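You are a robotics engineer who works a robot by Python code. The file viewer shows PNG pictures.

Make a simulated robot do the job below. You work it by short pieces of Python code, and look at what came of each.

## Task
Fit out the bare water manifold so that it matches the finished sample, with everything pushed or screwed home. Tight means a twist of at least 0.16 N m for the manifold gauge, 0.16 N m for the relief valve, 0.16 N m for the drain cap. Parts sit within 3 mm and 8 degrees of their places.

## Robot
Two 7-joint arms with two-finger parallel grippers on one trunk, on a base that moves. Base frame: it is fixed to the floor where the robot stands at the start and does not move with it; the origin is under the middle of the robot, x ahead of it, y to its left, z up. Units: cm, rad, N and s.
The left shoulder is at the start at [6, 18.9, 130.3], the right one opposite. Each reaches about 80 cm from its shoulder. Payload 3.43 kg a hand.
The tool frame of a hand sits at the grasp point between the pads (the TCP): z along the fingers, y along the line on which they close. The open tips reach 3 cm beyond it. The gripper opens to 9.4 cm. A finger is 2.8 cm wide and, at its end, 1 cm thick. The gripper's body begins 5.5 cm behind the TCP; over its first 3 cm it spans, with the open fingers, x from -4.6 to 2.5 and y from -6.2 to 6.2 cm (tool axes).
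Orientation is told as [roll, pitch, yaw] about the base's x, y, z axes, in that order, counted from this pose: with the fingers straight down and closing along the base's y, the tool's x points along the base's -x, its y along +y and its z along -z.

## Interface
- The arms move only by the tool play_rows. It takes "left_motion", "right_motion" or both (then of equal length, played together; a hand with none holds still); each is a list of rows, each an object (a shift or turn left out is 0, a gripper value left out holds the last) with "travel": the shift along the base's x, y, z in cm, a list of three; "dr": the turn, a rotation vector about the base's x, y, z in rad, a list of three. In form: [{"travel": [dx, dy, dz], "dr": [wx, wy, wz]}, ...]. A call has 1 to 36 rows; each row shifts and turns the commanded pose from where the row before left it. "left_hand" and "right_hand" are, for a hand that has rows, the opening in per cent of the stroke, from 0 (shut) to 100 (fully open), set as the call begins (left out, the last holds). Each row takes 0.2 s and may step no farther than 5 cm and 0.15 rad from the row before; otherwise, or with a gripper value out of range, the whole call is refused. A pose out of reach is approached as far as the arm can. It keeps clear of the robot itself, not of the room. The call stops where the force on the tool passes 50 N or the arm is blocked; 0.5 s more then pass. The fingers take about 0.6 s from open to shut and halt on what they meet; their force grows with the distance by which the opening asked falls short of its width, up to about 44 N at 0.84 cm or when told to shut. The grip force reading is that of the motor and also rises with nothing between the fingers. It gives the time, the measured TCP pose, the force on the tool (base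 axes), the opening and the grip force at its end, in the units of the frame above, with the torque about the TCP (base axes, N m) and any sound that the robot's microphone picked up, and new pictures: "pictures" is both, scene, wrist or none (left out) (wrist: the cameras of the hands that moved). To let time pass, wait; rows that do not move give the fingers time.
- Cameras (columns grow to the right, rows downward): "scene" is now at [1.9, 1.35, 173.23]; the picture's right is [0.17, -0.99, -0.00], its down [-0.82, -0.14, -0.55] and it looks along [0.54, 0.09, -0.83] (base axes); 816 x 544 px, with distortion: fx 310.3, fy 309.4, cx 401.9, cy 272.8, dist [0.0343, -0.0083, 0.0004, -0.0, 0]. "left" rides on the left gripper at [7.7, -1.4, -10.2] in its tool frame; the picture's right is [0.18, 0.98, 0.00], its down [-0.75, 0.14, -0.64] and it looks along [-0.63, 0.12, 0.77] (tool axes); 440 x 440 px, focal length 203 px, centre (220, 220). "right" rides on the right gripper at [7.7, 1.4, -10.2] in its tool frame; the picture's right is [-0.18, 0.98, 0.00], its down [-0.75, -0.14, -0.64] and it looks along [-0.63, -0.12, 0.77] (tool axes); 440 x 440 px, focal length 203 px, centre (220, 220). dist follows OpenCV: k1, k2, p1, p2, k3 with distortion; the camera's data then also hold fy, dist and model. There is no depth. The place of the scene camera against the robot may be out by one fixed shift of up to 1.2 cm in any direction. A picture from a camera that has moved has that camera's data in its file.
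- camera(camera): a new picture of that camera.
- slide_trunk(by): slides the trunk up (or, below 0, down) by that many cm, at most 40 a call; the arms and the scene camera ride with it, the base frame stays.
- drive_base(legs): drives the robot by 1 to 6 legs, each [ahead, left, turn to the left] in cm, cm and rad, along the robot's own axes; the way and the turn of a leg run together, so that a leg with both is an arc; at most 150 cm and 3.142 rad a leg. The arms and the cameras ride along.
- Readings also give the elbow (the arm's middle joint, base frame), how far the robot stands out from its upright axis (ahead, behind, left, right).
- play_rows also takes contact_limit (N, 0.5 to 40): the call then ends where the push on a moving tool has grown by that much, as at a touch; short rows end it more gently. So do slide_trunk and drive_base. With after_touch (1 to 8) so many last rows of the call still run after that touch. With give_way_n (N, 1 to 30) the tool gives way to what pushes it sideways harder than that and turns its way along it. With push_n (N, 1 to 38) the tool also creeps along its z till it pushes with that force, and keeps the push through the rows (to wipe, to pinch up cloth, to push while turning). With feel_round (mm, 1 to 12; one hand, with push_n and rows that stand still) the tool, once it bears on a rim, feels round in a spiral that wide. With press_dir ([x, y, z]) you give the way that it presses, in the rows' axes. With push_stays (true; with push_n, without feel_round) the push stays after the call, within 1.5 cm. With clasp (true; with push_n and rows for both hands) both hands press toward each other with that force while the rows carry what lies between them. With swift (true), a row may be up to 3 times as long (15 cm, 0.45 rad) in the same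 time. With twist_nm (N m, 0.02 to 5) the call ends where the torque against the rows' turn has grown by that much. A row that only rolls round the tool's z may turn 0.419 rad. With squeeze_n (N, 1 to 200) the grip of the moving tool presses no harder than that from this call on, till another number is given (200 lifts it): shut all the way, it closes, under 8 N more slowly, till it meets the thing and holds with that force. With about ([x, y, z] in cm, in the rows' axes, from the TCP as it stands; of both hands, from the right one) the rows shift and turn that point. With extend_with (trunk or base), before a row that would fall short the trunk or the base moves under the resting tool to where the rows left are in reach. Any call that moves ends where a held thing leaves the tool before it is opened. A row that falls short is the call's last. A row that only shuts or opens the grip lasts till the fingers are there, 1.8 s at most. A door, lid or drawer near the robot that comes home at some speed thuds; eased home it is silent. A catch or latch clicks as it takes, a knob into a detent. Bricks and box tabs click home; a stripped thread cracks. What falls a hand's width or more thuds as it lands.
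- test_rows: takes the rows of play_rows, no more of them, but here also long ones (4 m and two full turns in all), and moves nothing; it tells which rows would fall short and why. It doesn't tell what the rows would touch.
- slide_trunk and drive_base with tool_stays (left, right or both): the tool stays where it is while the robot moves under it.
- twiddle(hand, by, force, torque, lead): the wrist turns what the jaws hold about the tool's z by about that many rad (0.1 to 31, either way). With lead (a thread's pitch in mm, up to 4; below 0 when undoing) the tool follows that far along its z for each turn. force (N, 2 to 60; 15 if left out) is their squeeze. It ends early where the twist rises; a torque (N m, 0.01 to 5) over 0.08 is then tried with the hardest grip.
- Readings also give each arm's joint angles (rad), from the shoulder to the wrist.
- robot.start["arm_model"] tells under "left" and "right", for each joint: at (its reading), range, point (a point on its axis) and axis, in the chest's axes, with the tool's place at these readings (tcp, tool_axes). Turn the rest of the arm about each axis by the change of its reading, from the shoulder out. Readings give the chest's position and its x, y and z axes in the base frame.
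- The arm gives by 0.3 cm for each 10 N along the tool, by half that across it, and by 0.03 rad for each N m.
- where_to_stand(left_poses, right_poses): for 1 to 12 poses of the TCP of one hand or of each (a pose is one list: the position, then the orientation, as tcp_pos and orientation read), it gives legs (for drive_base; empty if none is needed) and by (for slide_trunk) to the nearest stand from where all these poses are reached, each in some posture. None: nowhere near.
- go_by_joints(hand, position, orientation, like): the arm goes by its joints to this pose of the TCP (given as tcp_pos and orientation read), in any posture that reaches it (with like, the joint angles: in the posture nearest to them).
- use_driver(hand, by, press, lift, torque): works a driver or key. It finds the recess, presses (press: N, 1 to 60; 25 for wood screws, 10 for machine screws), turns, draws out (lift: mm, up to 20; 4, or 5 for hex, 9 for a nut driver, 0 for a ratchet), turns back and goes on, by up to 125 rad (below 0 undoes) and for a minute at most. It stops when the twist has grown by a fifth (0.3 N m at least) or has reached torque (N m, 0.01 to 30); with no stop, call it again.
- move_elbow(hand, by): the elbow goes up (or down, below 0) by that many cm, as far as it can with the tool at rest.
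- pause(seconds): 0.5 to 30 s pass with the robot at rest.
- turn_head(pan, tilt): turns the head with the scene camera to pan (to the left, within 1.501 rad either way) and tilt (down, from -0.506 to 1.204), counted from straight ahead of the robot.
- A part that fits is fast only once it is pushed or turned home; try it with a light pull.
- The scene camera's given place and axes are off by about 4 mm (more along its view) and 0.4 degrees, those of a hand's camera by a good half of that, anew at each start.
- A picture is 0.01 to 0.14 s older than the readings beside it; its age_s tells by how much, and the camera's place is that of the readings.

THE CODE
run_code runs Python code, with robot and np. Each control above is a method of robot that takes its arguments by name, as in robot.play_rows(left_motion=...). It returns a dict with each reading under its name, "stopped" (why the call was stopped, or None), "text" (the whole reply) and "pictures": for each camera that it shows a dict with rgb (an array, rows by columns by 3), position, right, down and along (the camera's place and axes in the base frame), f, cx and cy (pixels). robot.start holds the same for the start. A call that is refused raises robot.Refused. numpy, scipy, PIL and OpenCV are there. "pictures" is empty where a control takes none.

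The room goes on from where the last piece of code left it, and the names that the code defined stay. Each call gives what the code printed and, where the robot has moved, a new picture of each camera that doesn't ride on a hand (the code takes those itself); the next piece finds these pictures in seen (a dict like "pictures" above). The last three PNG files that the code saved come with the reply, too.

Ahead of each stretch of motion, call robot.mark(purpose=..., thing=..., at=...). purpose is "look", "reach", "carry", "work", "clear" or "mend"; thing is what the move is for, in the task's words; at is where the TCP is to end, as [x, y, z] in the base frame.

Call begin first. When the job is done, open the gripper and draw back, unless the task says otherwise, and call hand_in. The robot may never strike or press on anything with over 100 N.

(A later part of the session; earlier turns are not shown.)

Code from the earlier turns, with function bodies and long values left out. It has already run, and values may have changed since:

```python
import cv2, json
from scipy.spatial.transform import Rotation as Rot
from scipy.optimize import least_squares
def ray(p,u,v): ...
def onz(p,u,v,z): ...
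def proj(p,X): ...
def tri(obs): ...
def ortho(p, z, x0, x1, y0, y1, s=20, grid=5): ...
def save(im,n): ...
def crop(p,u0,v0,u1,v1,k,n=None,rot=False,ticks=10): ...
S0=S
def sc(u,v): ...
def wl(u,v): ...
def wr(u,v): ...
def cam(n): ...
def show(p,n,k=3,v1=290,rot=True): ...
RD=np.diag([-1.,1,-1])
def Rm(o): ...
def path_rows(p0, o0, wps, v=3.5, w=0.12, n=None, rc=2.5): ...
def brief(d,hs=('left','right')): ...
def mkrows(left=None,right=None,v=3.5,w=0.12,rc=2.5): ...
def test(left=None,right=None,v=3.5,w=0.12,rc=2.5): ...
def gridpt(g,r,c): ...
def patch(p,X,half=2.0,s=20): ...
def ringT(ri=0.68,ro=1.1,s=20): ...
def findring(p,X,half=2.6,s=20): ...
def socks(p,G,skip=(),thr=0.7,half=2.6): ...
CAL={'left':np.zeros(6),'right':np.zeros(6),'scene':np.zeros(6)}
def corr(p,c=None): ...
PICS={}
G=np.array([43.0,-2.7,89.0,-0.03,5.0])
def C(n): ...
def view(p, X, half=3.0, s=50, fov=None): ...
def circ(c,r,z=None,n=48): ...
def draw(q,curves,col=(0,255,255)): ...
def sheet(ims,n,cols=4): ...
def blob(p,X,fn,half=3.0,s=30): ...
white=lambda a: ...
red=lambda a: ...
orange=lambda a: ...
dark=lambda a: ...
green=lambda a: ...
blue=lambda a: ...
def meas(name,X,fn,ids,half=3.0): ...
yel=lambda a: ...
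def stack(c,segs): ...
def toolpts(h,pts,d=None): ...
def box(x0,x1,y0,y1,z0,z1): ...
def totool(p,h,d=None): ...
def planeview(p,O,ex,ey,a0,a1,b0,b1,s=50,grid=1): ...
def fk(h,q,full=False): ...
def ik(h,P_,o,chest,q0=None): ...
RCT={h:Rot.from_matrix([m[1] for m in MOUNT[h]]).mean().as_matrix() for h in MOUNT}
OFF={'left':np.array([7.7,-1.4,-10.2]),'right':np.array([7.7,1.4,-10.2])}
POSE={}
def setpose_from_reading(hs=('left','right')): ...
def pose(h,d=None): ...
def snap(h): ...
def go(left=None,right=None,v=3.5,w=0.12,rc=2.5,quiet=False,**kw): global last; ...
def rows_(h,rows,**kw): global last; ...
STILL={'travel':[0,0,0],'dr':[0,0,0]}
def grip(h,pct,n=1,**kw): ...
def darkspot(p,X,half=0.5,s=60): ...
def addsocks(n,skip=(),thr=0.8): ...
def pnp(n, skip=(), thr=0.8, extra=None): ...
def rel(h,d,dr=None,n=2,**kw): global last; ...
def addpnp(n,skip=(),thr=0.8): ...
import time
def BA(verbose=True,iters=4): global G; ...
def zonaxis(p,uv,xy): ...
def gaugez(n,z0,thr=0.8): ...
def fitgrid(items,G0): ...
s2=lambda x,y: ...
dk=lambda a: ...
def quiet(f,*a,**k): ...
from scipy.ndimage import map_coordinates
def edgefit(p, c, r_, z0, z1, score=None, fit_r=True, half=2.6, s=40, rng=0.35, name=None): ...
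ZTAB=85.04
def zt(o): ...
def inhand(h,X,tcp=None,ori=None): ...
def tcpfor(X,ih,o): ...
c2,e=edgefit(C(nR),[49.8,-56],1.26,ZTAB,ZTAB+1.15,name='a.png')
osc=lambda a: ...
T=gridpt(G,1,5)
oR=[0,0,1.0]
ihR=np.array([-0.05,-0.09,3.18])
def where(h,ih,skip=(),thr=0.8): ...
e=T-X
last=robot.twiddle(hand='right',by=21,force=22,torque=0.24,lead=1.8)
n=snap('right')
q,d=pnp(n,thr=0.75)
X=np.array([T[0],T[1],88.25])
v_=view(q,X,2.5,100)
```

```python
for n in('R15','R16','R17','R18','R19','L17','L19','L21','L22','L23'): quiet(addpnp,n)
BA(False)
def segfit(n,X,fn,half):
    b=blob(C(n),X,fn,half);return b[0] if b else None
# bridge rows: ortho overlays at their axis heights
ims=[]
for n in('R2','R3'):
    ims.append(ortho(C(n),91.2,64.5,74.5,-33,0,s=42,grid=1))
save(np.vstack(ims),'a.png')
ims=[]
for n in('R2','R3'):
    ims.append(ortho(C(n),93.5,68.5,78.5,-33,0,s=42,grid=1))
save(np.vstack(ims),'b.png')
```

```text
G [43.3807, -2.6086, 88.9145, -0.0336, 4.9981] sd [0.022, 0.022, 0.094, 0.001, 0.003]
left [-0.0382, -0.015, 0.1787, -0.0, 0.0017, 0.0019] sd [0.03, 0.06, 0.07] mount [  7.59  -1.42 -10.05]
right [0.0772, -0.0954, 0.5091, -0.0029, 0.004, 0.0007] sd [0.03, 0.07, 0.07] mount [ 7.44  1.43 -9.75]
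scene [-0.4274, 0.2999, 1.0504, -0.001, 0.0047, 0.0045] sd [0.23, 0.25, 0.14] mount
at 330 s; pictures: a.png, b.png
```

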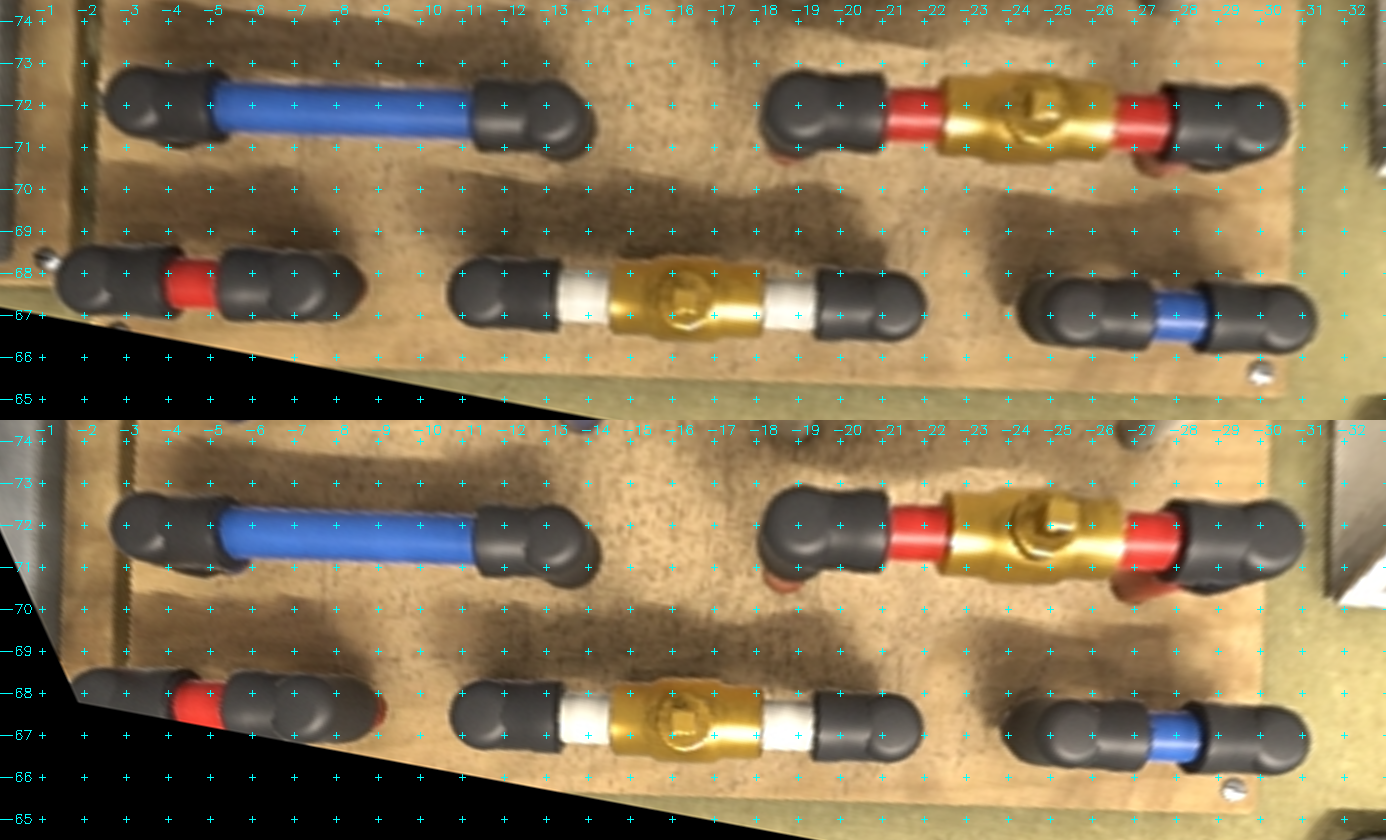

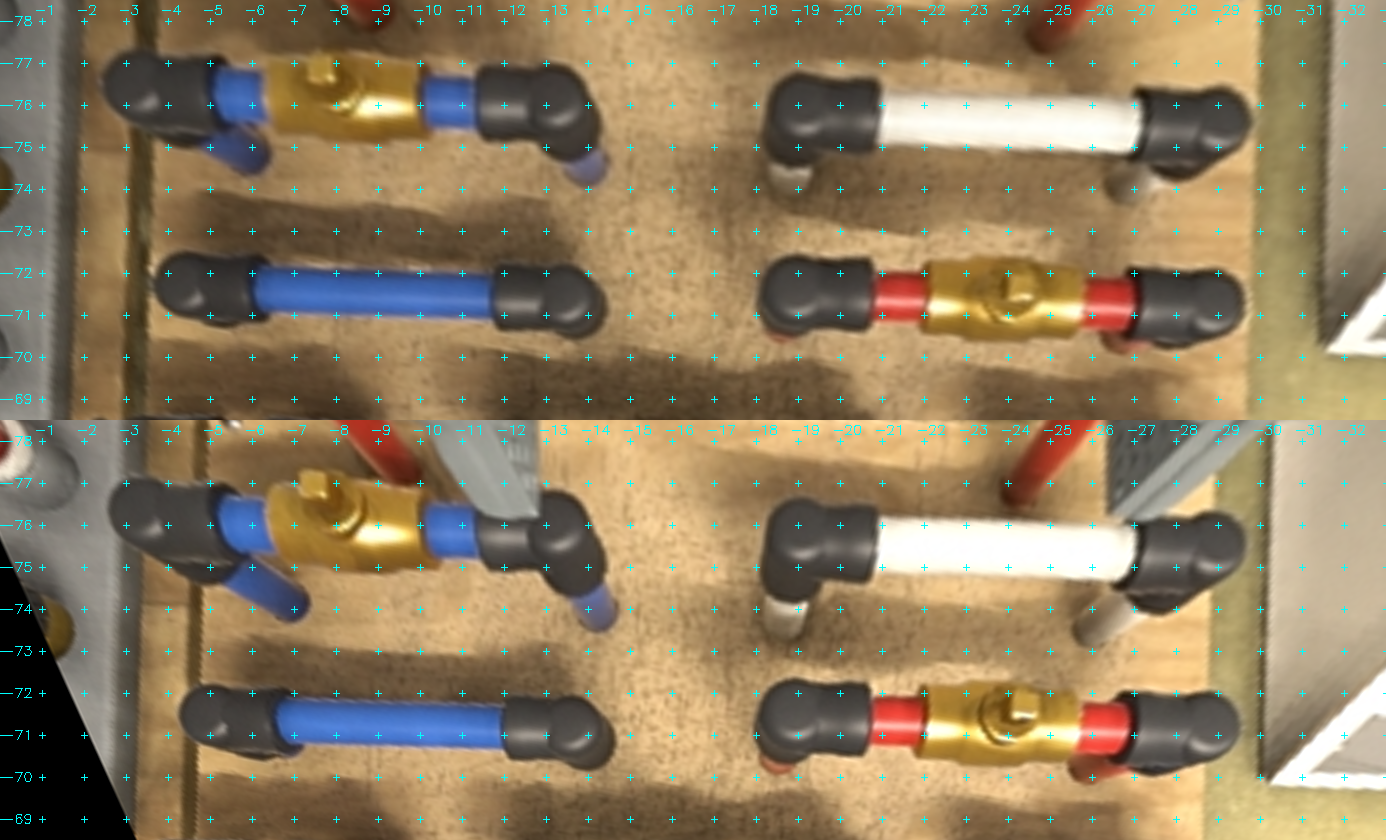

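```python
# hold the height gauge of the calibration fixed (socket top 89.06)
dz=89.06-G[2];G[2]+=dz
for h in('left','right'): CAL[h][:3]+=RCT[h].T@np.array([0,0,-dz])
CAL['scene'][:3]+=np.stack([S0['right'],S0['down'],S0['along']],0)@np.array([0,0,dz])
ZTAB=85.06
print({h:OFF[h]+RCT[h]@CAL[h][:3] for h in OFF})
RE=0.85;SL=1.85;RP=0.6
def bprims(span,L,valve):
    a=span/2;P=[]
    for s in(-1,1):
        P+=[('s',np.array([s*a,0,0.]),None,RE,0),('c',np.array([s*a,0,0.]),np.array([s*(a-SL),0,0.]),RE,0),('c',np.array([s*a,0,0.]),np.array([s*a,0,-SL]),RE,0),('c',np.array([s*a,0,-SL]),np.array([s*a,0,-L]),RP,1)]
    P.append(('c',np.array([-a+SL,0,0.]),np.array([a-SL,0,0.]),RP,1))
    if valve: P+=[('c',np.array([-1.8,0,0.]),np.array([1.8,0,0.]),0.92,2),('c',np.array([0,0,0.]),np.array([0,0,1.3]),0.68,2)]
    return P
def sdf(pr,X):
    k,A,B,r_,lab=pr
    if k=='s': return np.linalg.norm(X-A,axis=-1)-r_
    u=B-A;l=np.linalg.norm(u);u=u/l;t=(X-A)@u;rad=np.linalg.norm(X-A-t[...,None]*u,axis=-1)-r_;ax=np.abs(t-l/2)-l/2
    return np.minimum(np.maximum(rad,ax),0)+np.hypot(np.maximum(rad,0),np.maximum(ax,0))
def contour(P,o):
    pts=[];tan=[];labs=[]
    for k,A,B,r_,lab in P:
        if k=='s':
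            d=A-o;D=np.linalg.norm(d);d/=D;e1=np.cross(d,[.3,.5,.8]);e1/=np.linalg.norm(e1);e2=np.cross(d,e1);t=np.linspace(0,2*np.pi,28,endpoint=False)[:,None]
            pts.append(A-d*r_*r_/D+r_*np.sqrt(1-(r_/D)**2)*(np.cos(t)*e1+np.sin(t)*e2));tan.append(-np.sin(t)*e1+np.cos(t)*e2);labs+=[lab]*28
        else:
            u=B-A;l=np.linalg.norm(u);u=u/l;d=(o-A)-((o-A)@u)*u;D=np.linalg.norm(d);d/=D;e=np.cross(u,d);m=max(3,int(l/0.25));t=((np.arange(m)+.5)/m*l)[:,None]
            if D>r_:
                for s in(-1,1): pts.append(A+t*u+d*r_*r_/D+s*e*r_*np.sqrt(1-(r_/D)**2));tan.append(np.tile(u,(m,1)));labs+=[lab]*m
            t=np.linspace(0,2*np.pi,24,endpoint=False)[:,None]
            for E in(A,B): pts.append(E+r_*(np.cos(t)*d+np.sin(t)*e));tan.append(-np.sin(t)*d+np.cos(t)*e);labs+=[lab]*24
    return np.vstack(pts),np.vstack(tan),np.array(labs)
def cast(P,o,X):
    d=X-o;D=np.linalg.norm(d,axis=1);d=d/D[:,None];t=np.maximum(D-12,0.5);lab=np.full(len(X),-1);act=np.ones(len(X),bool)
    for i in range(70):
        S_=np.array([sdf(p,o+d[act]*t[act,None]) for p in P]);m=S_.min(0);ia=np.nonzero(act)[0];hit=m<0.004
        lab[ia[hit]]=np.array([p[4] for p in P])[S_.argmin(0)[hit]];t[ia]+=np.maximum(m,0.01);act[ia[hit]]=False;act&=t<D+12
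        if not act.any(): break
    return lab,t,D
def fingermask(p,uv):
    m=np.zeros((440,440),np.uint8)
    if 'tcp' not in p: return np.zeros(len(uv),bool)
    R=Rm(p['ori'])@RD;w_=p['w']/2-0.12
    bx=[(-1.6,1.6,s*w_,s*(w_+1.3),3.1,0) for s in(-1,1)]+[(-1.6,1.7,s*(w_-.1),s*(w_+2.1),0.4,-5.5) for s in(-1,1)]+[(-3,2.65,-5,5,-5.3,-7)]
    for b in bx:
        c=np.array([[x,y,z] for x in b[:2] for y in b[2:4] for z in b[4:]])
        cv2.fillConvexPoly(m,cv2.convexHull(np.round(proj(p,p['tcp']+c@R.T)).astype(np.int32)),1)
    k=np.clip(np.round(uv).astype(int),0,439);return m[k[:,1],k[:,0]]>0
def bR(x): return Rot.from_euler('xyz',[x[4],x[5],x[3]]).as_matrix()
def bedges(p,P,x,zmin=None):
    R=bR(x);o=R.T@(p['position']-x[:3]);X,Tn,lab=contour(P,o)
    nrm=np.cross(X-o,Tn);nrm/=np.linalg.norm(nrm,axis=1)[:,None]+1e-9
    l1,t1,D=cast(P,o,X+0.07*nrm);l2,t2,_=cast(P,o,X-0.07*nrm)
    ok=(l1!=l2)&(((l1==lab)&(np.abs(t1-D)<0.7))|((l2==lab)&(np.abs(t2-D)<0.7)))&(np.minimum(np.where(l1<0,1e9,t1),np.where(l2<0,1e9,t2))>D-0.7)
    W=x[:3]+X@R.T;uv=proj(p,W);H,Wd=p['rgb'].shape[:2]
    ok&=(uv>3).all(1)&(uv[:,0]<Wd-4)&(uv[:,1]<H-4)&((W-p['position'])@p['along']>1)
    if p.get('name')!='scene': ok&=~fingermask(p,uv)&(uv[:,1]<240)
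    if zmin is not None: ok&=W[:,2]>zmin
    n2=proj(p,W+0.05*nrm@R.T)-uv;n2/=np.linalg.norm(n2,axis=1)[:,None]+1e-9
    return X[ok],uv[ok],n2[ok]
def bfit(pics,P,x0,sig,zmin=None,rngs=(6,4,2.5,2),name=None,s=60):
    x0=np.array(x0,float);x=x0.copy();sig=np.array(sig,float)
    for rg in rngs:
        data=[]
        for p in pics:
            im=cv2.GaussianBlur(p['rgb'].astype(np.float32),(0,0),0.6);X,uv,N=bedges(p,P,x,zmin)
            if len(X)==0: continue
            ts=np.arange(-rg-.5,rg+.51,0.25);pt=uv[:,None]+N[:,None]*ts[None,:,None]
            val=np.stack([map_coordinates(im[...,c],[pt[...,1],pt[...,0]],order=1,mode='nearest') for c in range(3)],-1)
            g=np.linalg.norm(val[:,4:]-val[:,:-4],axis=2);tt=ts[2:-2];g2=g*np.exp(-0.5*(tt/rg)**2);k=g2.argmax(1)
            wgt=np.clip(g[np.arange(len(k)),k]/25,0,1)
            near=np.abs(tt[None]-tt[k][:,None])<=0.76;gg=np.where(near,g,0)**3;te=(gg*tt).sum(1)/(gg.sum(1)+1e-9)
            data.append((p,X,uv+N*te[:,None],N,wgt))
        def res(y):
            r=np.concatenate([((proj(p,y[:3]+X@bR(y).T)-E)*N).sum(1)*w_ for p,X,E,N,w_ in data]);c=max(0.5,rg/5)
            return np.r_[np.sign(r)*c*np.sqrt(np.log1p((r/c)**2))/0.7,(y-x0)/sig]
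        sol=least_squares(res,x,x_scale=sig);x=sol.x
    sd=np.sqrt(np.diag(np.linalg.inv(sol.jac.T@sol.jac)))
    if name:
        ims=[]
        for p in pics:
            X,uv,N=bedges(p,P,x,zmin)
            if len(X)==0: continue
            u0,v0=np.maximum(uv.min(0)-14,0).astype(int);u1,v1=(uv.max(0)+14).astype(int);u1=min(u1,p['rgb'].shape[1]);v1=min(v1,p['rgb'].shape[0]);k=int(max(2,min(10,750//max(u1-u0,v1-v0))))
            im=crop(p,u0,v0,u1,v1,k,ticks=0)
            for a in uv: cv2.circle(im,(int((a[0]-u0+.5)*k),int((a[1]-v0+.5)*k)),1,(0,255,255),-1)
            ims.append(im if p.get('name')=='scene' else im[::-1,::-1])
        sheet(ims,name,2)
    return x,sd
YW=np.pi/2-0.033
BRG={'bs':dict(span=5,valve=0,lv=0,x=[67.0,-28.1,91.0],to=((0,0),(0,1))),'wv':dict(span=10,valve=1,lv=0,x=[67.35,-16.3,91.0],to=((0,3),(0,5))),
'rs':dict(span=5,valve=0,lv=0,x=[67.75,-4.6,91.0],to=((2,4),(3,4))),'bp':dict(span=10,valve=0,lv=0,x=[71.8,-8.2,91.0],to=((1,1),(1,3))),
'rv':dict(span=10,valve=1,lv=1,x=[71.35,-23.9,93.4],to=((3,3),(3,5))),'bv':dict(span=10,valve=1,lv=1,x=[76.1,-8.2,93.4],to=((1,0),(3,0))),
'wp':dict(span=10,valve=0,lv=1,x=[75.6,-23.9,93.4],to=((0,2),(2,2))),'rl':dict(span=20,valve=1,lv=2,x=[80.4,-16.6,95.8],to=((2,1),(2,5)))}
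t0=time.time()
for k,b in BRG.items():
    b['P']=bprims(b['span'],5.6+2.4*b['lv'],b['valve'])
    x,sd=bfit([C('R2'),C('R3')],b['P'],b['x']+[YW,0,0],[.3,.3,.5,.02,.03,.005],zmin=87.7,rngs=(4,3,2,1.5),name=k+'.png' if k in('bv','bs') else None)
    b['pose']=x;print(k,np.round(x,3).tolist(),np.round(sd,3).tolist())
print(time.time()-t0)
```

```text
{'left': array([  7.59,  -1.42, -10.2 ]), 'right': array([ 7.44,  1.43, -9.89])}
bs [66.955, -28.026, 90.806, 1.539, 0.012, 0.003] [0.005, 0.037, 0.074, 0.002, 0.014, 0.005]
wv [67.33, -16.316, 90.567, 1.538, 0.019, -0.002] [0.004, 0.008, 0.035, 0.001, 0.027, 0.004]
rs [67.716, -4.521, 90.527, 1.534, -0.021, -0.002] [0.007, 0.054, 0.109, 0.003, 0.013, 0.005]
bp [71.946, -8.068, 90.531, 1.538, 0.038, -0.001] [0.012, 0.023, 0.055, 0.002, 0.009, 0.004]
rv [71.432, -23.883, 93.035, 1.539, 0.006, -0.001] [0.009, 0.013, 0.046, 0.002, 0.007, 0.004]
bv [76.376, -8.135, 92.838, 1.539, 0.014, -0.001] [0.019, 0.019, 0.046, 0.002, 0.006, 0.004]
wp [75.8, -24.064, 92.899, 1.541, -0.025, -0.001] [0.02, 0.015, 0.053, 0.003, 0.009, 0.004]
rl [80.537, -16.75, 95.282, 1.537, 0.006, -0.002] [0.018, 0.012, 0.029, 0.001, 0.005, 0.002]
9.41295313835144
at 330 s; pictures: bs.png, bv.png
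```

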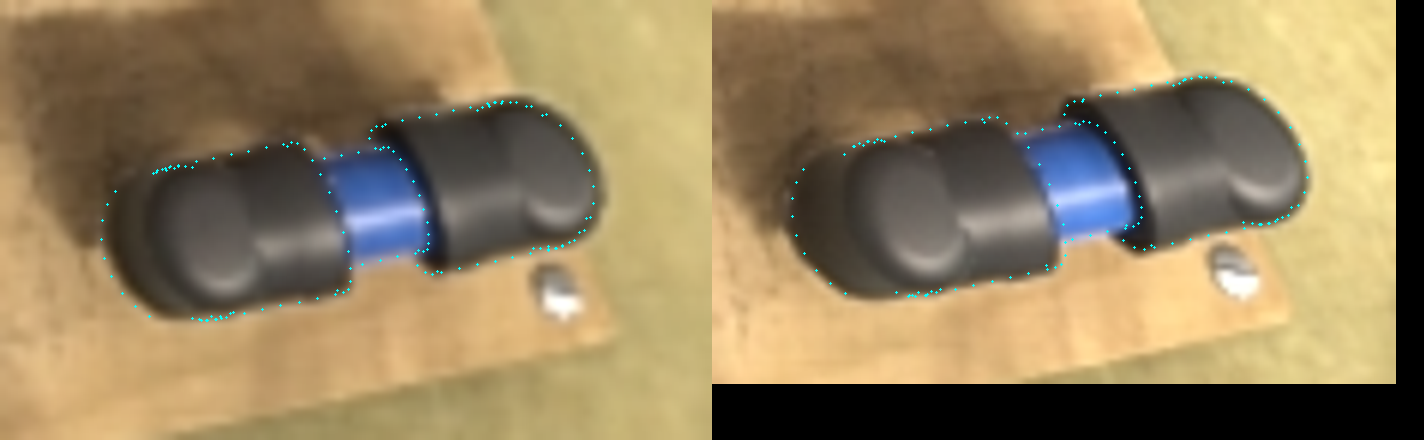

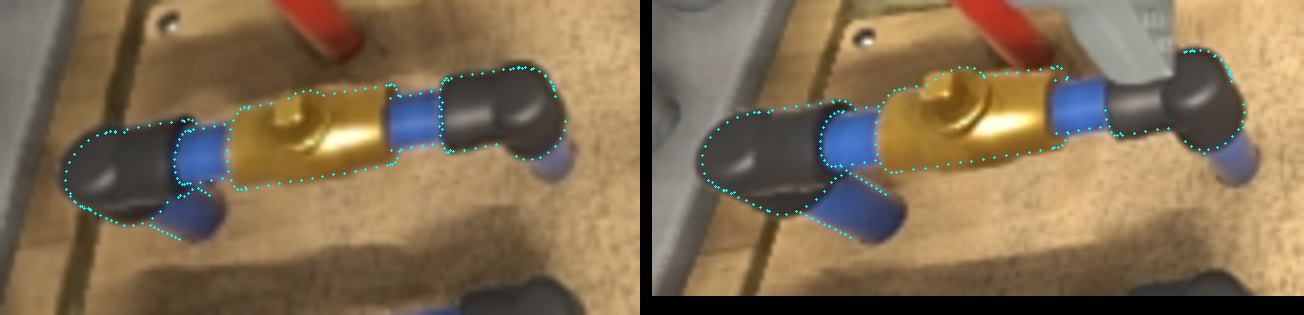

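```python
def bprims(span,L,valve):
    a=span/2;P=[]
    for s in(-1,1):
        P+=[('s',np.array([s*a,0,0.17]),None,RE,0),('c',np.array([s*a,0,0.]),np.array([s*(a-SL),0,0.]),RE,0),('c',np.array([s*a,0,0.4]),np.array([s*a,0,-SL]),RE,0),('c',np.array([s*a,0,-SL]),np.array([s*a,0,-L]),RP,1)]
    P.append(('c',np.array([-a+SL,0,0.]),np.array([a-SL,0,0.]),RP,1))
    if valve: P+=[('c',np.array([-1.8,0,0.]),np.array([1.8,0,0.]),0.9,2),('c',np.array([-.8,0,0.]),np.array([.8,0,0.]),0.97,2),('c',np.array([0,0,0.]),np.array([0,0,1.3]),0.68,2)]
    return P
for b in BRG.values(): b['P']=bprims(b['span'],5.3+2.4*b['lv'],b['valve'])
nL=snap('left')
PL=[edgefit(C(nL),[51.33+i*.15,7.12+5.02*i],1.01,86.8,87.75,score=osc,half=2,fit_r=False)[0][:2] for i in range(4)];print(PL)
Rp=POSE['right'][0]
robot.mark(purpose='reach',thing='plug',at=[PL[0][0],PL[0][1],90.0])
go(left=[([PL[0][0],PL[0][1],90.0],[0,0,0])],right=[(Rp+[0,0,6],None),([66.95,-28.0,98],[0,0,YW])],right_hand=36,rc=3)
nL=snap('left');nR=snap('right');show(PICS[nR],'r.png')
x,e=edgefit(C(nL),PL[0],1.01,86.8,87.75,score=osc,half=2,name='a.png');print(x,e,toolpts('left',[0,0,3]))
b=BRG['bs'];x_,sd=bfit([C(nR)],b['P'],b['pose'],[.3,.3,.15,.01,.03,.005],zmin=87.3,name='b.png');print(np.round(x_,3).tolist(),np.round(sd,3).tolist())
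```

```text
L24 tcp [51.23  6.94 93.68] ori [0.001, 0.002, 0.0] cam-reading [ 0.36 -0.01 -0.26] cam-pred [-0.1   0.03 -0.13]
[array([51.22,  7.1 ]), array([51.37, 12.09]), array([51.53, 17.09]), array([51.68, 22.08])]
left pos [50.95, 7.11, 92.62] ori [0.001, 0.001, -0.001] F [0.3, 0.0, 0.0] M [-0.04, 0.01, -0.01] w 3.62 gf 0.1
right pos [49.6, -27.76, 97.28] ori [0.001, 0.015, 1.826] F [-0.3, 0.7, 0.5] M [0.03, 0.01, 0.01] w 3.4 gf 0.1
  t 331.0 stopped: None | right hand out of reach, approached as far as the arm can: row 3 (row 3: joint 5 at its end (1 is at the shoulder); short by 1.2 cm and 0.017 rad) / left joints allow a turn about the tool's z of: [3.142, -2.618] / right joints allow a turn about the tool's z of: [1.571, -4.538]
L25 tcp [51.18  7.11 92.63] ori [0.0, 0.001, -0.001] cam-reading [0.23 0.   0.01] cam-pred [0.23 0.   0.01]
R20 tcp [ 49.59 -27.65  97.09] ori [0.001, 0.016, 1.829] cam-reading [-0.01  0.11 -0.19] cam-pred [-0.01  0.11 -0.19]
[51.29  7.15  1.01] 0.013254450447825777 [51.17  7.11 89.63]
[67.071, -28.079, 90.903, 1.543, 0.037, 0.002] [0.118, 0.068, 0.116, 0.008, 0.017, 0.005]
at 331 s; pictures: scene, r.png, a.png, b.png
```

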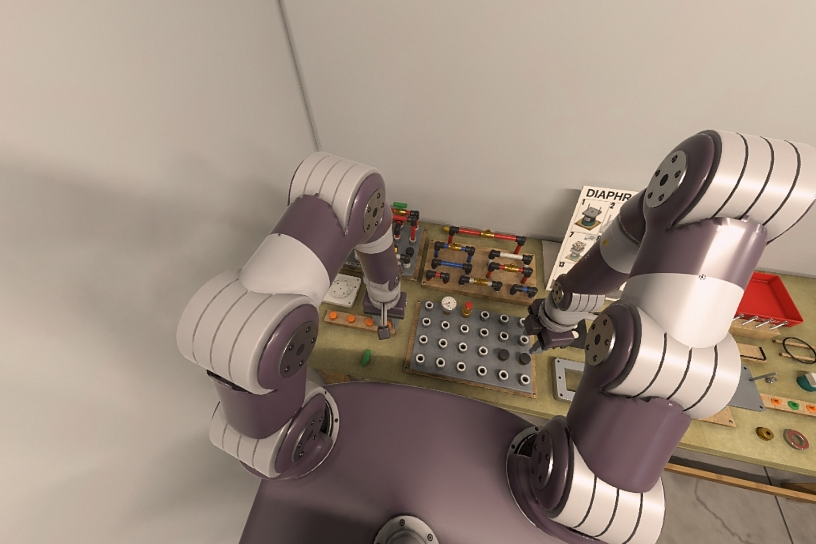

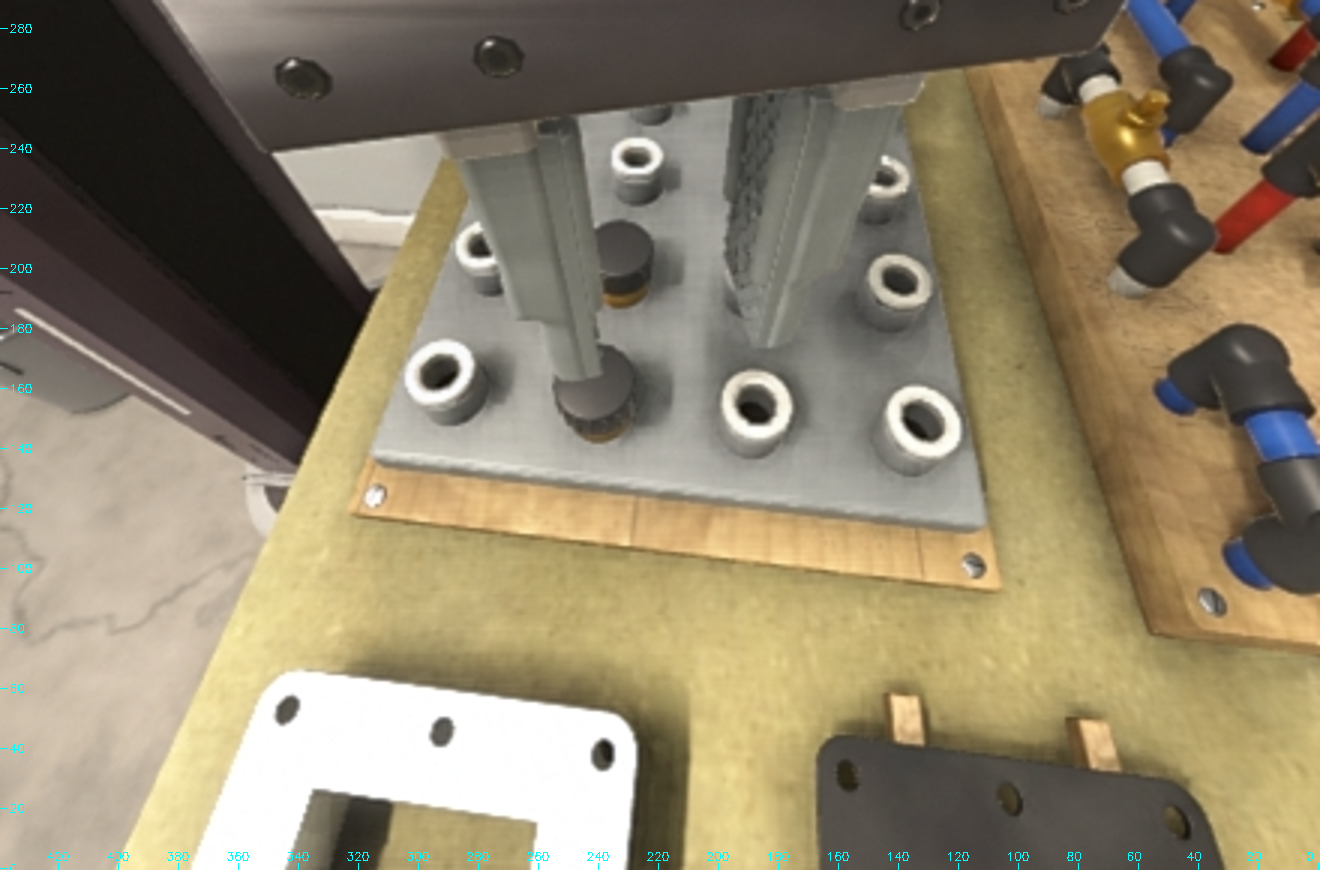

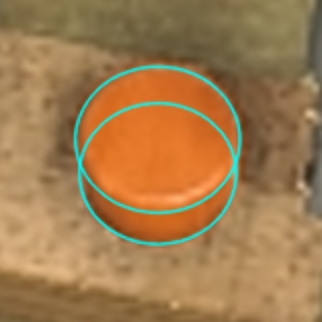

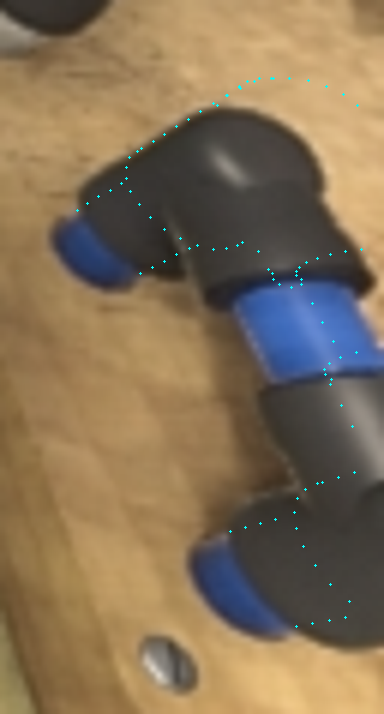

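```python
print(last['right_joint angles'],last['left_joint angles'],last['chest position'])
ch=np.array(last['chest position'])
qq,e=ik('right',[66.95,-28.0,98.5],[0,0,YW],ch,[0.1,0.7,0.5,1.3,0,0.6,-1.6]);print(qq,e)
q0=np.array(last['right_joint angles'])
for t in np.linspace(0,1,9):
    p_,R_=fk('right',q0+t*(qq-q0));print(round(t,2),p_+ch,R_[:,2],'tip z',round((p_+ch+3*R_[:,2])[2],1))
q,d=pnp('R20',thr=0.8)
b=BRG['bs'];x_,sd=bfit([q,C('R3')],b['P'],[66.9,-28.03,90.4,YW,0,0],[.3,.3,.3,.01,.03,.005],zmin=87.3,name='b.png');print(np.round(x_,3).tolist(),np.round(sd,3).tolist())
```

```text
[0.161, 0.723, -0.082, 2.445, 2.836, -0.054, 1.457] [-0.258, 0.358, 0.85, 1.761, 0.0, 0.173, 0.258] [16.37, -4.15, 121.96]
[ 0.11  0.65  0.49  1.33 -0.    0.67 -1.65] 1.9165537557585803e-06
0.0 [ 49.65 -27.84  97.29] [ 0.   -0.02 -1.  ] tip z 94.3
0.12 [ 55.51 -27.77  97.32] [ 0.16 -0.   -0.99] tip z 94.4
0.25 [ 60.49 -26.53  97.82] [ 0.28  0.07 -0.96] tip z 95.0
0.38 [ 64.09 -24.65  98.46] [ 0.34  0.16 -0.92] tip z 95.7
0.5 [ 66.13 -22.84  98.91] [ 0.33  0.26 -0.91] tip z 96.2
0.62 [ 66.84 -21.84  98.98] [ 0.26  0.31 -0.91] tip z 96.2
0.75 [ 66.76 -22.24  98.7 ] [ 0.16  0.29 -0.94] tip z 95.9
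0.88 [ 66.58 -24.32  98.36] [ 0.06  0.18 -0.98] tip z 95.4
1.0 [ 66.95 -28.    98.5 ] [ 0. -0. -1.] tip z 95.5
pnp R20 5 [0.07, -0.173, 0.125, -0.0, -0.0, -0.001] rms 0.11
[66.919, -28.349, 90.134, 1.537, 0.031, 0.002] [0.005, 0.011, 0.017, 0.002, 0.01, 0.004]
at 331 s; pictures: b.png
```

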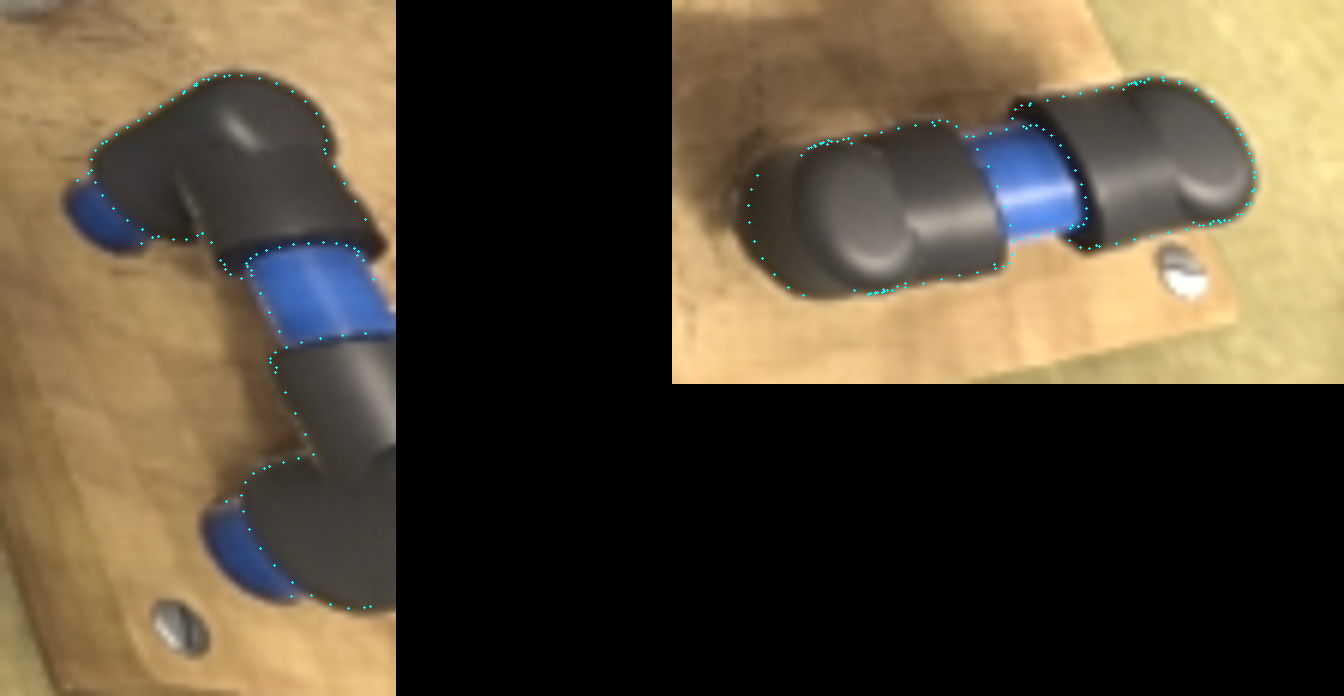

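```python
robot.mark(purpose='reach',thing='short blue pipe bridge',at=[66.92,-28.35,99.0])
last=robot.go_by_joints(hand='right',position=[66.92,-28.35,99.0],orientation=[0,0,float(YW)],like=[float(a) for a in qq]);brief(last,['right']);setpose_from_reading(['right']);print(last['right_joint angles'])
robot.mark(purpose='reach',thing='plug',at=[51.28,7.13,90.0])
go(left=[([51.27,7.14,90.02],[0,0,0])],v=2)
nL=snap('left');nR=snap('right');show(PICS[nR],'r.png')
x,e=edgefit(C(nL),PL[0],1.01,86.8,87.75,score=osc,half=2,name='a.png');print(x,e,toolpts('left',[0,0,3]))
x_,sd=bfit([C(nR),q],b['P'],x_,[.3,.3,.15,.01,.03,.005],zmin=87.3,name='b.png');print(np.round(x_,3).tolist(),np.round(sd,3).tolist())
```

```text
right pos [66.98, -28.29, 99.01] ori [0.0, -0.001, 1.543] F [-0.6, -0.6, -0.2] M [-0.03, -0.01, -0.01] w 3.4 gf 0.1
  t 334.2 stopped: None | 
[0.119, 0.869, -0.038, 1.682, 0.003, 0.628, -1.665]
left pos [51.09, 7.16, 89.95] ori [0.001, 0.003, -0.001] F [0.8, -0.2, 0.3] M [0.01, 0.0, 0.03] w 3.62 gf 0.1
  t 335.5 stopped: None | left joints allow a turn about the tool's z of: [6.109, -5.585]
L26 tcp [51.55  7.12 89.89] ori [0.001, 0.002, -0.002] cam-reading [ 0.46 -0.04 -0.06] cam-pred [ 0.28 -0.02 -0.13]
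R21 tcp [ 66.77 -28.23  98.98] ori [-0.001, 0.0, 1.539] cam-reading [-0.19  0.04 -0.03] cam-pred [-0.21  0.06 -0.03]
[51.39  7.18  1.  ] 0.01845367631976754 [51.54  7.12 86.89]
[66.754, -28.4, 90.354, 1.53, 0.013, 0.002] [0.009, 0.011, 0.019, 0.003, 0.011, 0.004]
at 335 s; pictures: scene, r.png, a.png, b.png
```

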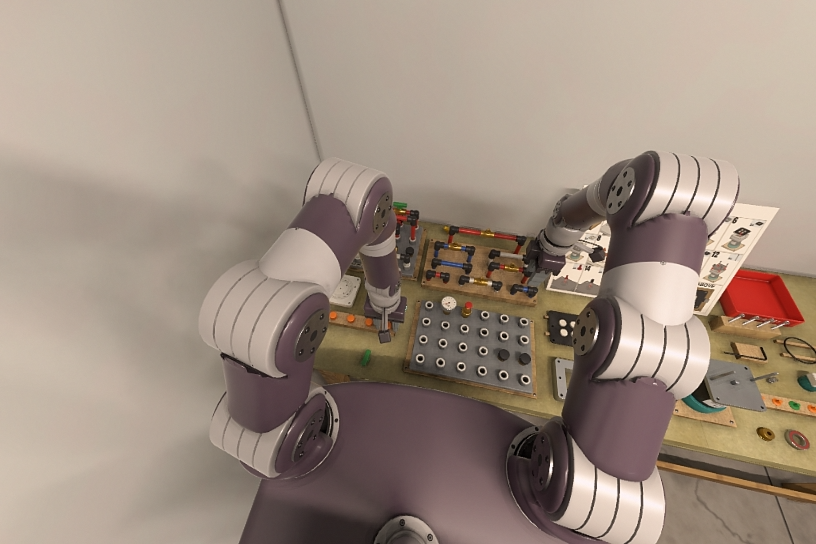

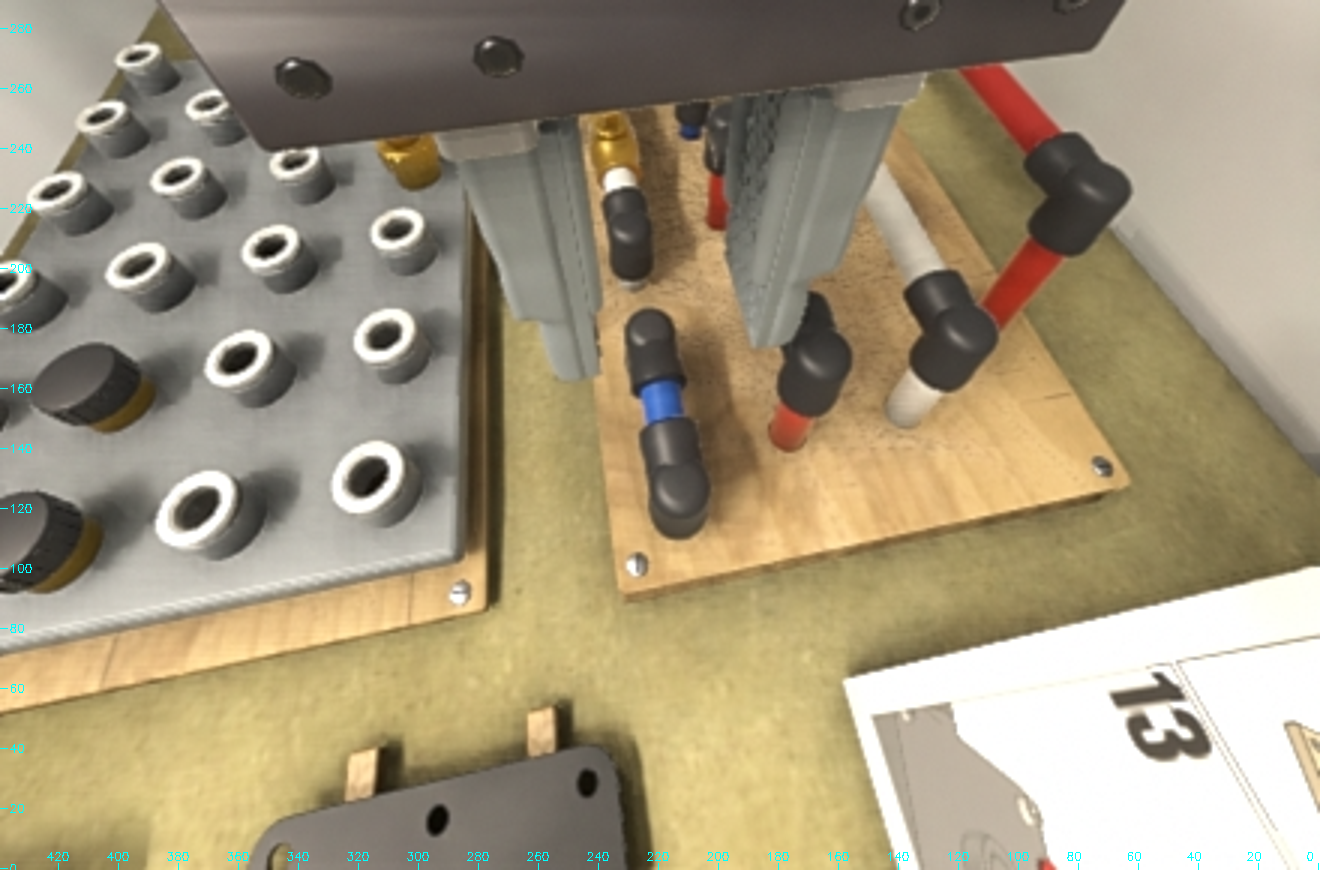

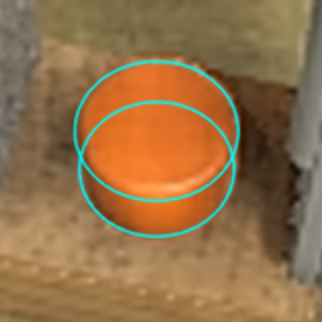

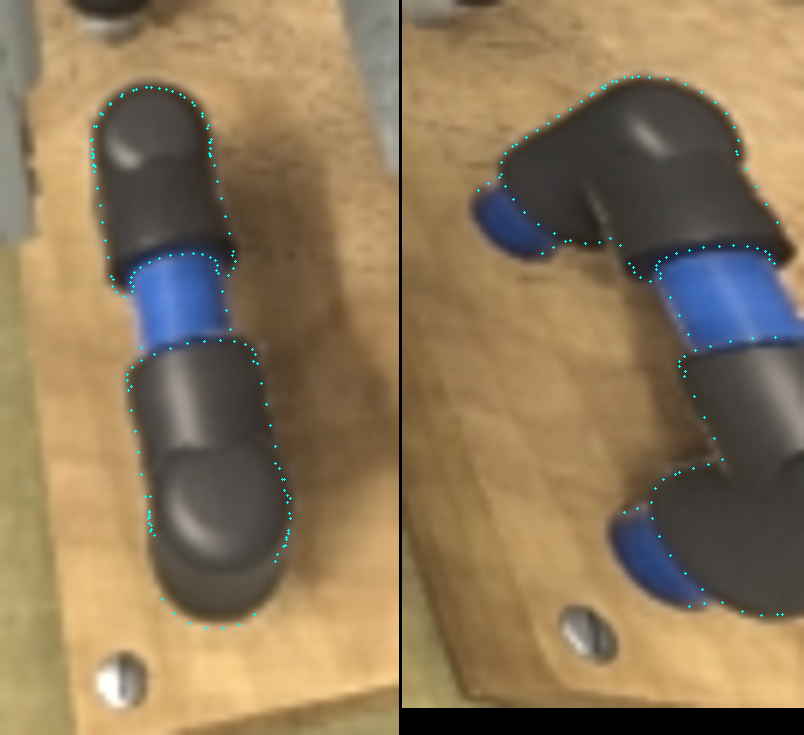

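```python
BRG['bs']['pose']=x_
ihL=inhand('left',[x[0],x[1],86.8]);ihL[1]=0;print(ihL)
grip('left',15,squeeze_n=200)
T=gridpt(G,0,4);oL=[0,0,0]
if 1.7<last['left_width']<2.2:
    hov=tcpfor([T[0],T[1],91.4],ihL,oL);Lp=POSE['left'][0]
    W=[(Lp+[0,0,5.8],[0,0,0]),(hov+[0,1.5,1.4],oL),(hov,None)]
    test(left=W)
    robot.mark(purpose='carry',thing='plug',at=(hov-[0,0,2.3]).tolist())
    go(left=W,v=3.5,rc=2)
    X,q,n=where('left',ihL);print(X,T,last['left_joint angles']);show(PICS[n],'l.png')
    v_=view(q,X,2.5,130);save(draw(v_,stack(X,[(1.01,X[2],X[2]+0.95),(0.6,X[2]-1.5,X[2]-1.5)])),'b.png')
```

```text
[0.15 0.   3.1 ]
left pos [51.07, 7.16, 90.0] ori [0.002, 0.005, -0.001] F [-0.2, 0.3, 0.2] M [-0.02, 0.01, 0.04] w 1.89 gf 22.1
  t 336.3 stopped: None | left joints allow a turn about the tool's z of: [6.109, -5.585]
13 left hand would fall short: row 12 (row 12: the arm would meet the robot's body; short by 2.1 cm and 0.0 rad; the last pose is in reach with the trunk moved by 5.0 cm; with extend_with the robot looks for a place from which the rows are in reach)
left pos [42.97, -20.49, 95.71] ori [0.0, -0.002, -0.001] F [0.7, 0.2, 0.3] M [-0.01, 0.01, -0.02] w 1.89 gf 21.7
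  t 339.1 stopped: None | left hand out of reach, approached as far as the arm can: row 12 (row 12: the arm would meet the robot's body; short by 1.3 cm and 0.0 rad) / left joints allow a turn about the tool's z of: [4.014, -1.92]
L27 tcp [ 43.   -20.64  95.73] ori [-0.001, -0.001, 0.0] cam-reading [ 0.03 -0.15  0.02] cam-pred [ 0.03 -0.15  0.02]
pnp L27 10 [0.051, 0.044, -0.078, 0.001, 0.0, 0.0] rms 0.1
[ 42.9  -20.59  92.56] [ 42.71 -22.59  89.06] [-1.044, 0.607, 0.576, 1.473, -0.005, 0.483, 1.051]
at 339 s; pictures: scene, l.png, b.png
```

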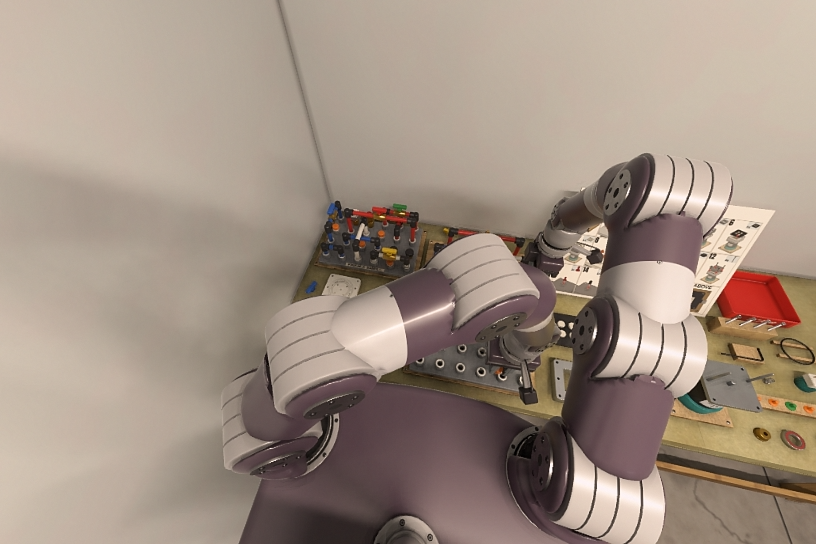

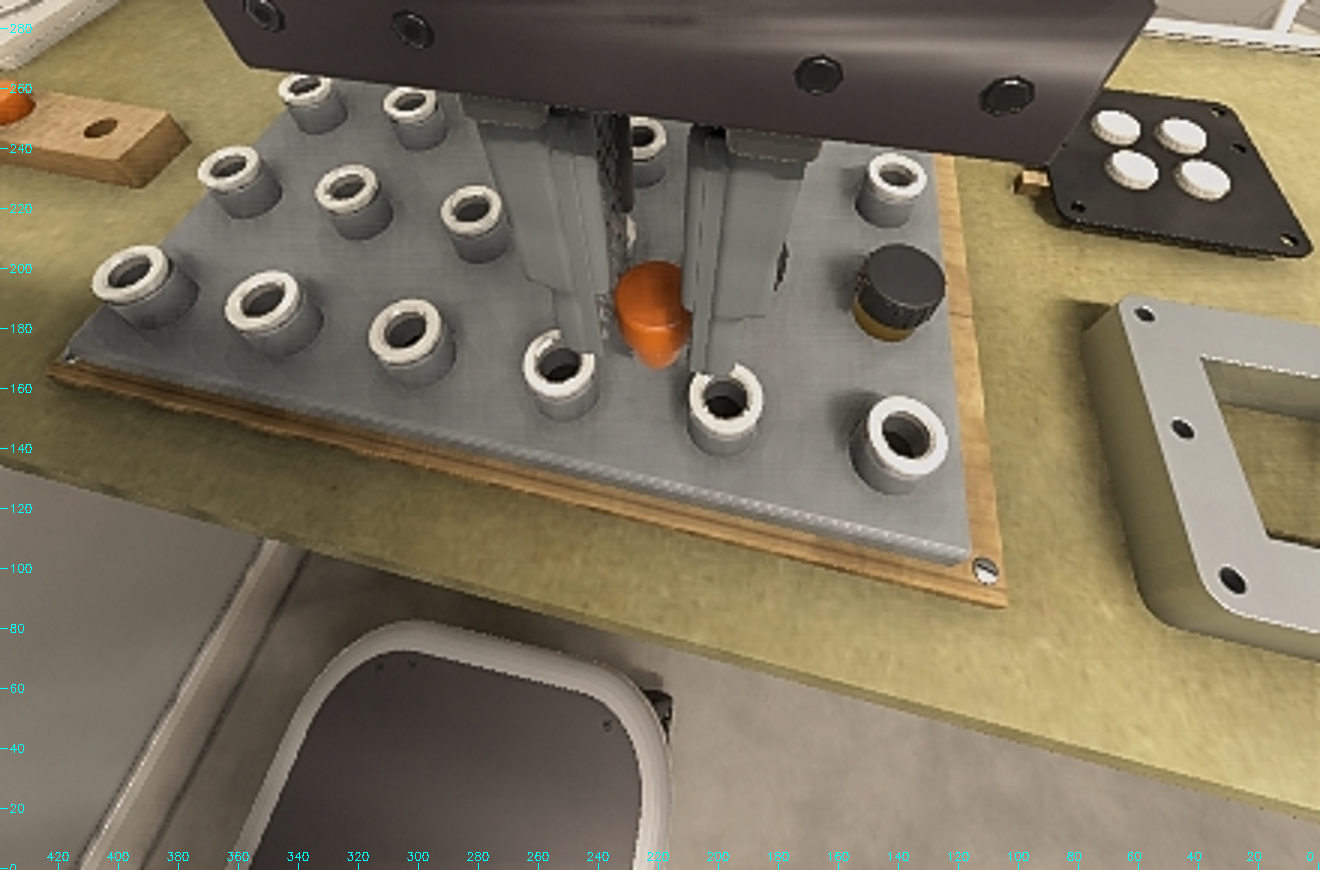

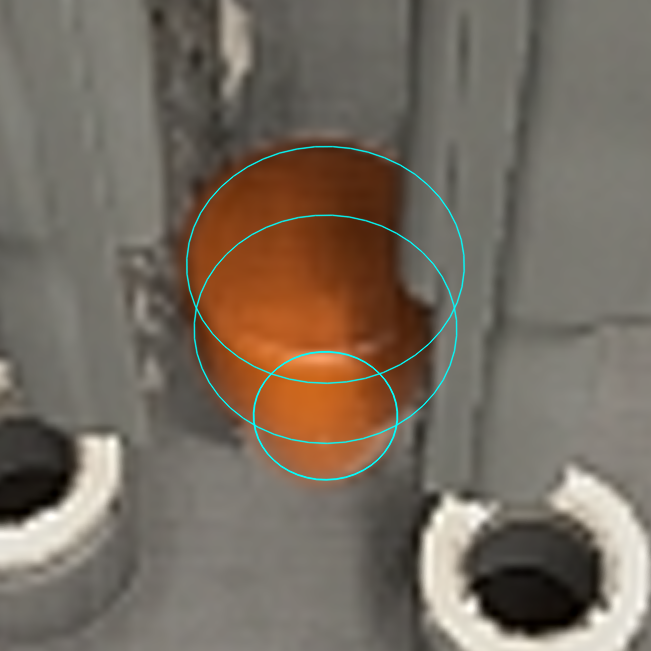

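```python
ihL=np.array([0.07,0.05,3.1]);POSE['left']=(q['tcp'].copy(),q['ori'].copy())
for yw in(-0.5,-1.0,0.6,1.2):
    o=[0,0,yw];hov=tcpfor([T[0],T[1],91.5],ihL,o);print(yw,end=' ');test(left=[(hov,o),(hov-[0,0,2.6],None)],rc=0.3)
print(last['chest position'])
```

```text
-0.5 7 left hand would fall short: row 2, 3, 4, 5, 6, 7 (row 2: the arm would meet the robot's body; short by 0.5 cm and 0.105 rad; another posture of the arm reaches the last pose; with extend_with the robot looks for a place from which the rows are in reach)
-1.0 11 left hand would fall short: row 2, 3, 4, 5, 6, 7, 8, 9, 10, 11 (row 2: the arm would meet the robot's body; short by 0.3 cm and 0.105 rad; another posture of the arm reaches the last pose; with extend_with the robot looks for a place from which the rows are in reach)
0.6 8 every row is in reach
1.2 13 every row is in reach
[16.4, -4.19, 122.53]
at 339 s; pictures: scene
```

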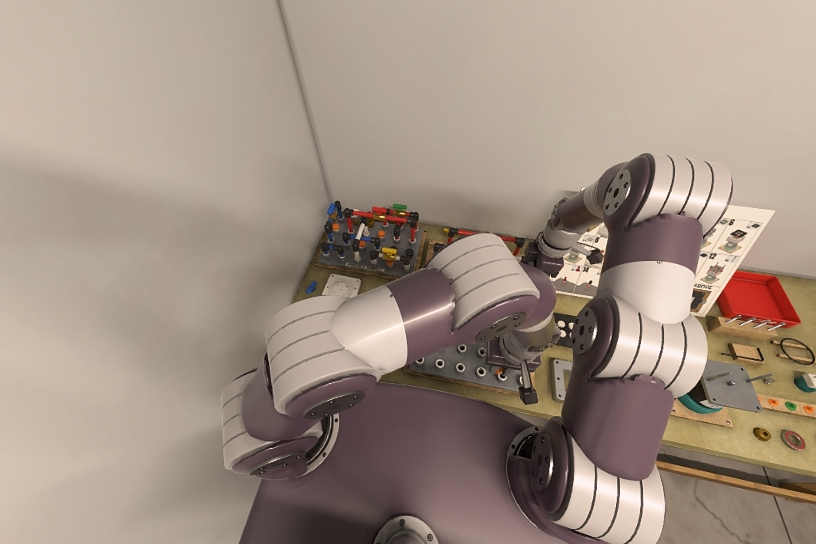

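```python
oL=[0,0,0.6];hov=tcpfor([T[0],T[1],91.45],ihL,oL)
go(left=[(hov,oL)],w=0.1)
X,q,n=where('left',ihL);print(X,T)
def plugview(q,X,T,name):
    v_=view(q,X-[0,0,1],2.5,130);save(draw(v_,stack(X,[(1.01,X[2],X[2]+0.95),(0.6,X[2]-1.7,X[2]-1.7)])+[circ(T,1.1)]),name)
plugview(q,X,T,'b.png')
```

```text
left pos [42.33, -22.62, 94.67] ori [-0.004, -0.001, 0.594] F [0.8, -0.1, 0.1] M [-0.01, 0.0, 0.04] w 1.89 gf 22.2
  t 341.0 stopped: None | left joints allow a turn about the tool's z of: [0.0, -1.222]
L28 tcp [ 42.66 -22.66  94.59] ori [-0.004, -0.004, 0.594] cam-reading [ 0.33 -0.04 -0.08] cam-pred [-0.13 -0.07  0.04]
pnp L28 3 [-0.109, 0.029, -0.003, 0.0, 0.0, -0.0] rms 0.04
[ 42.48 -22.63  91.49] [ 42.71 -22.59  89.06]
at 341 s; pictures: scene, b.png
```

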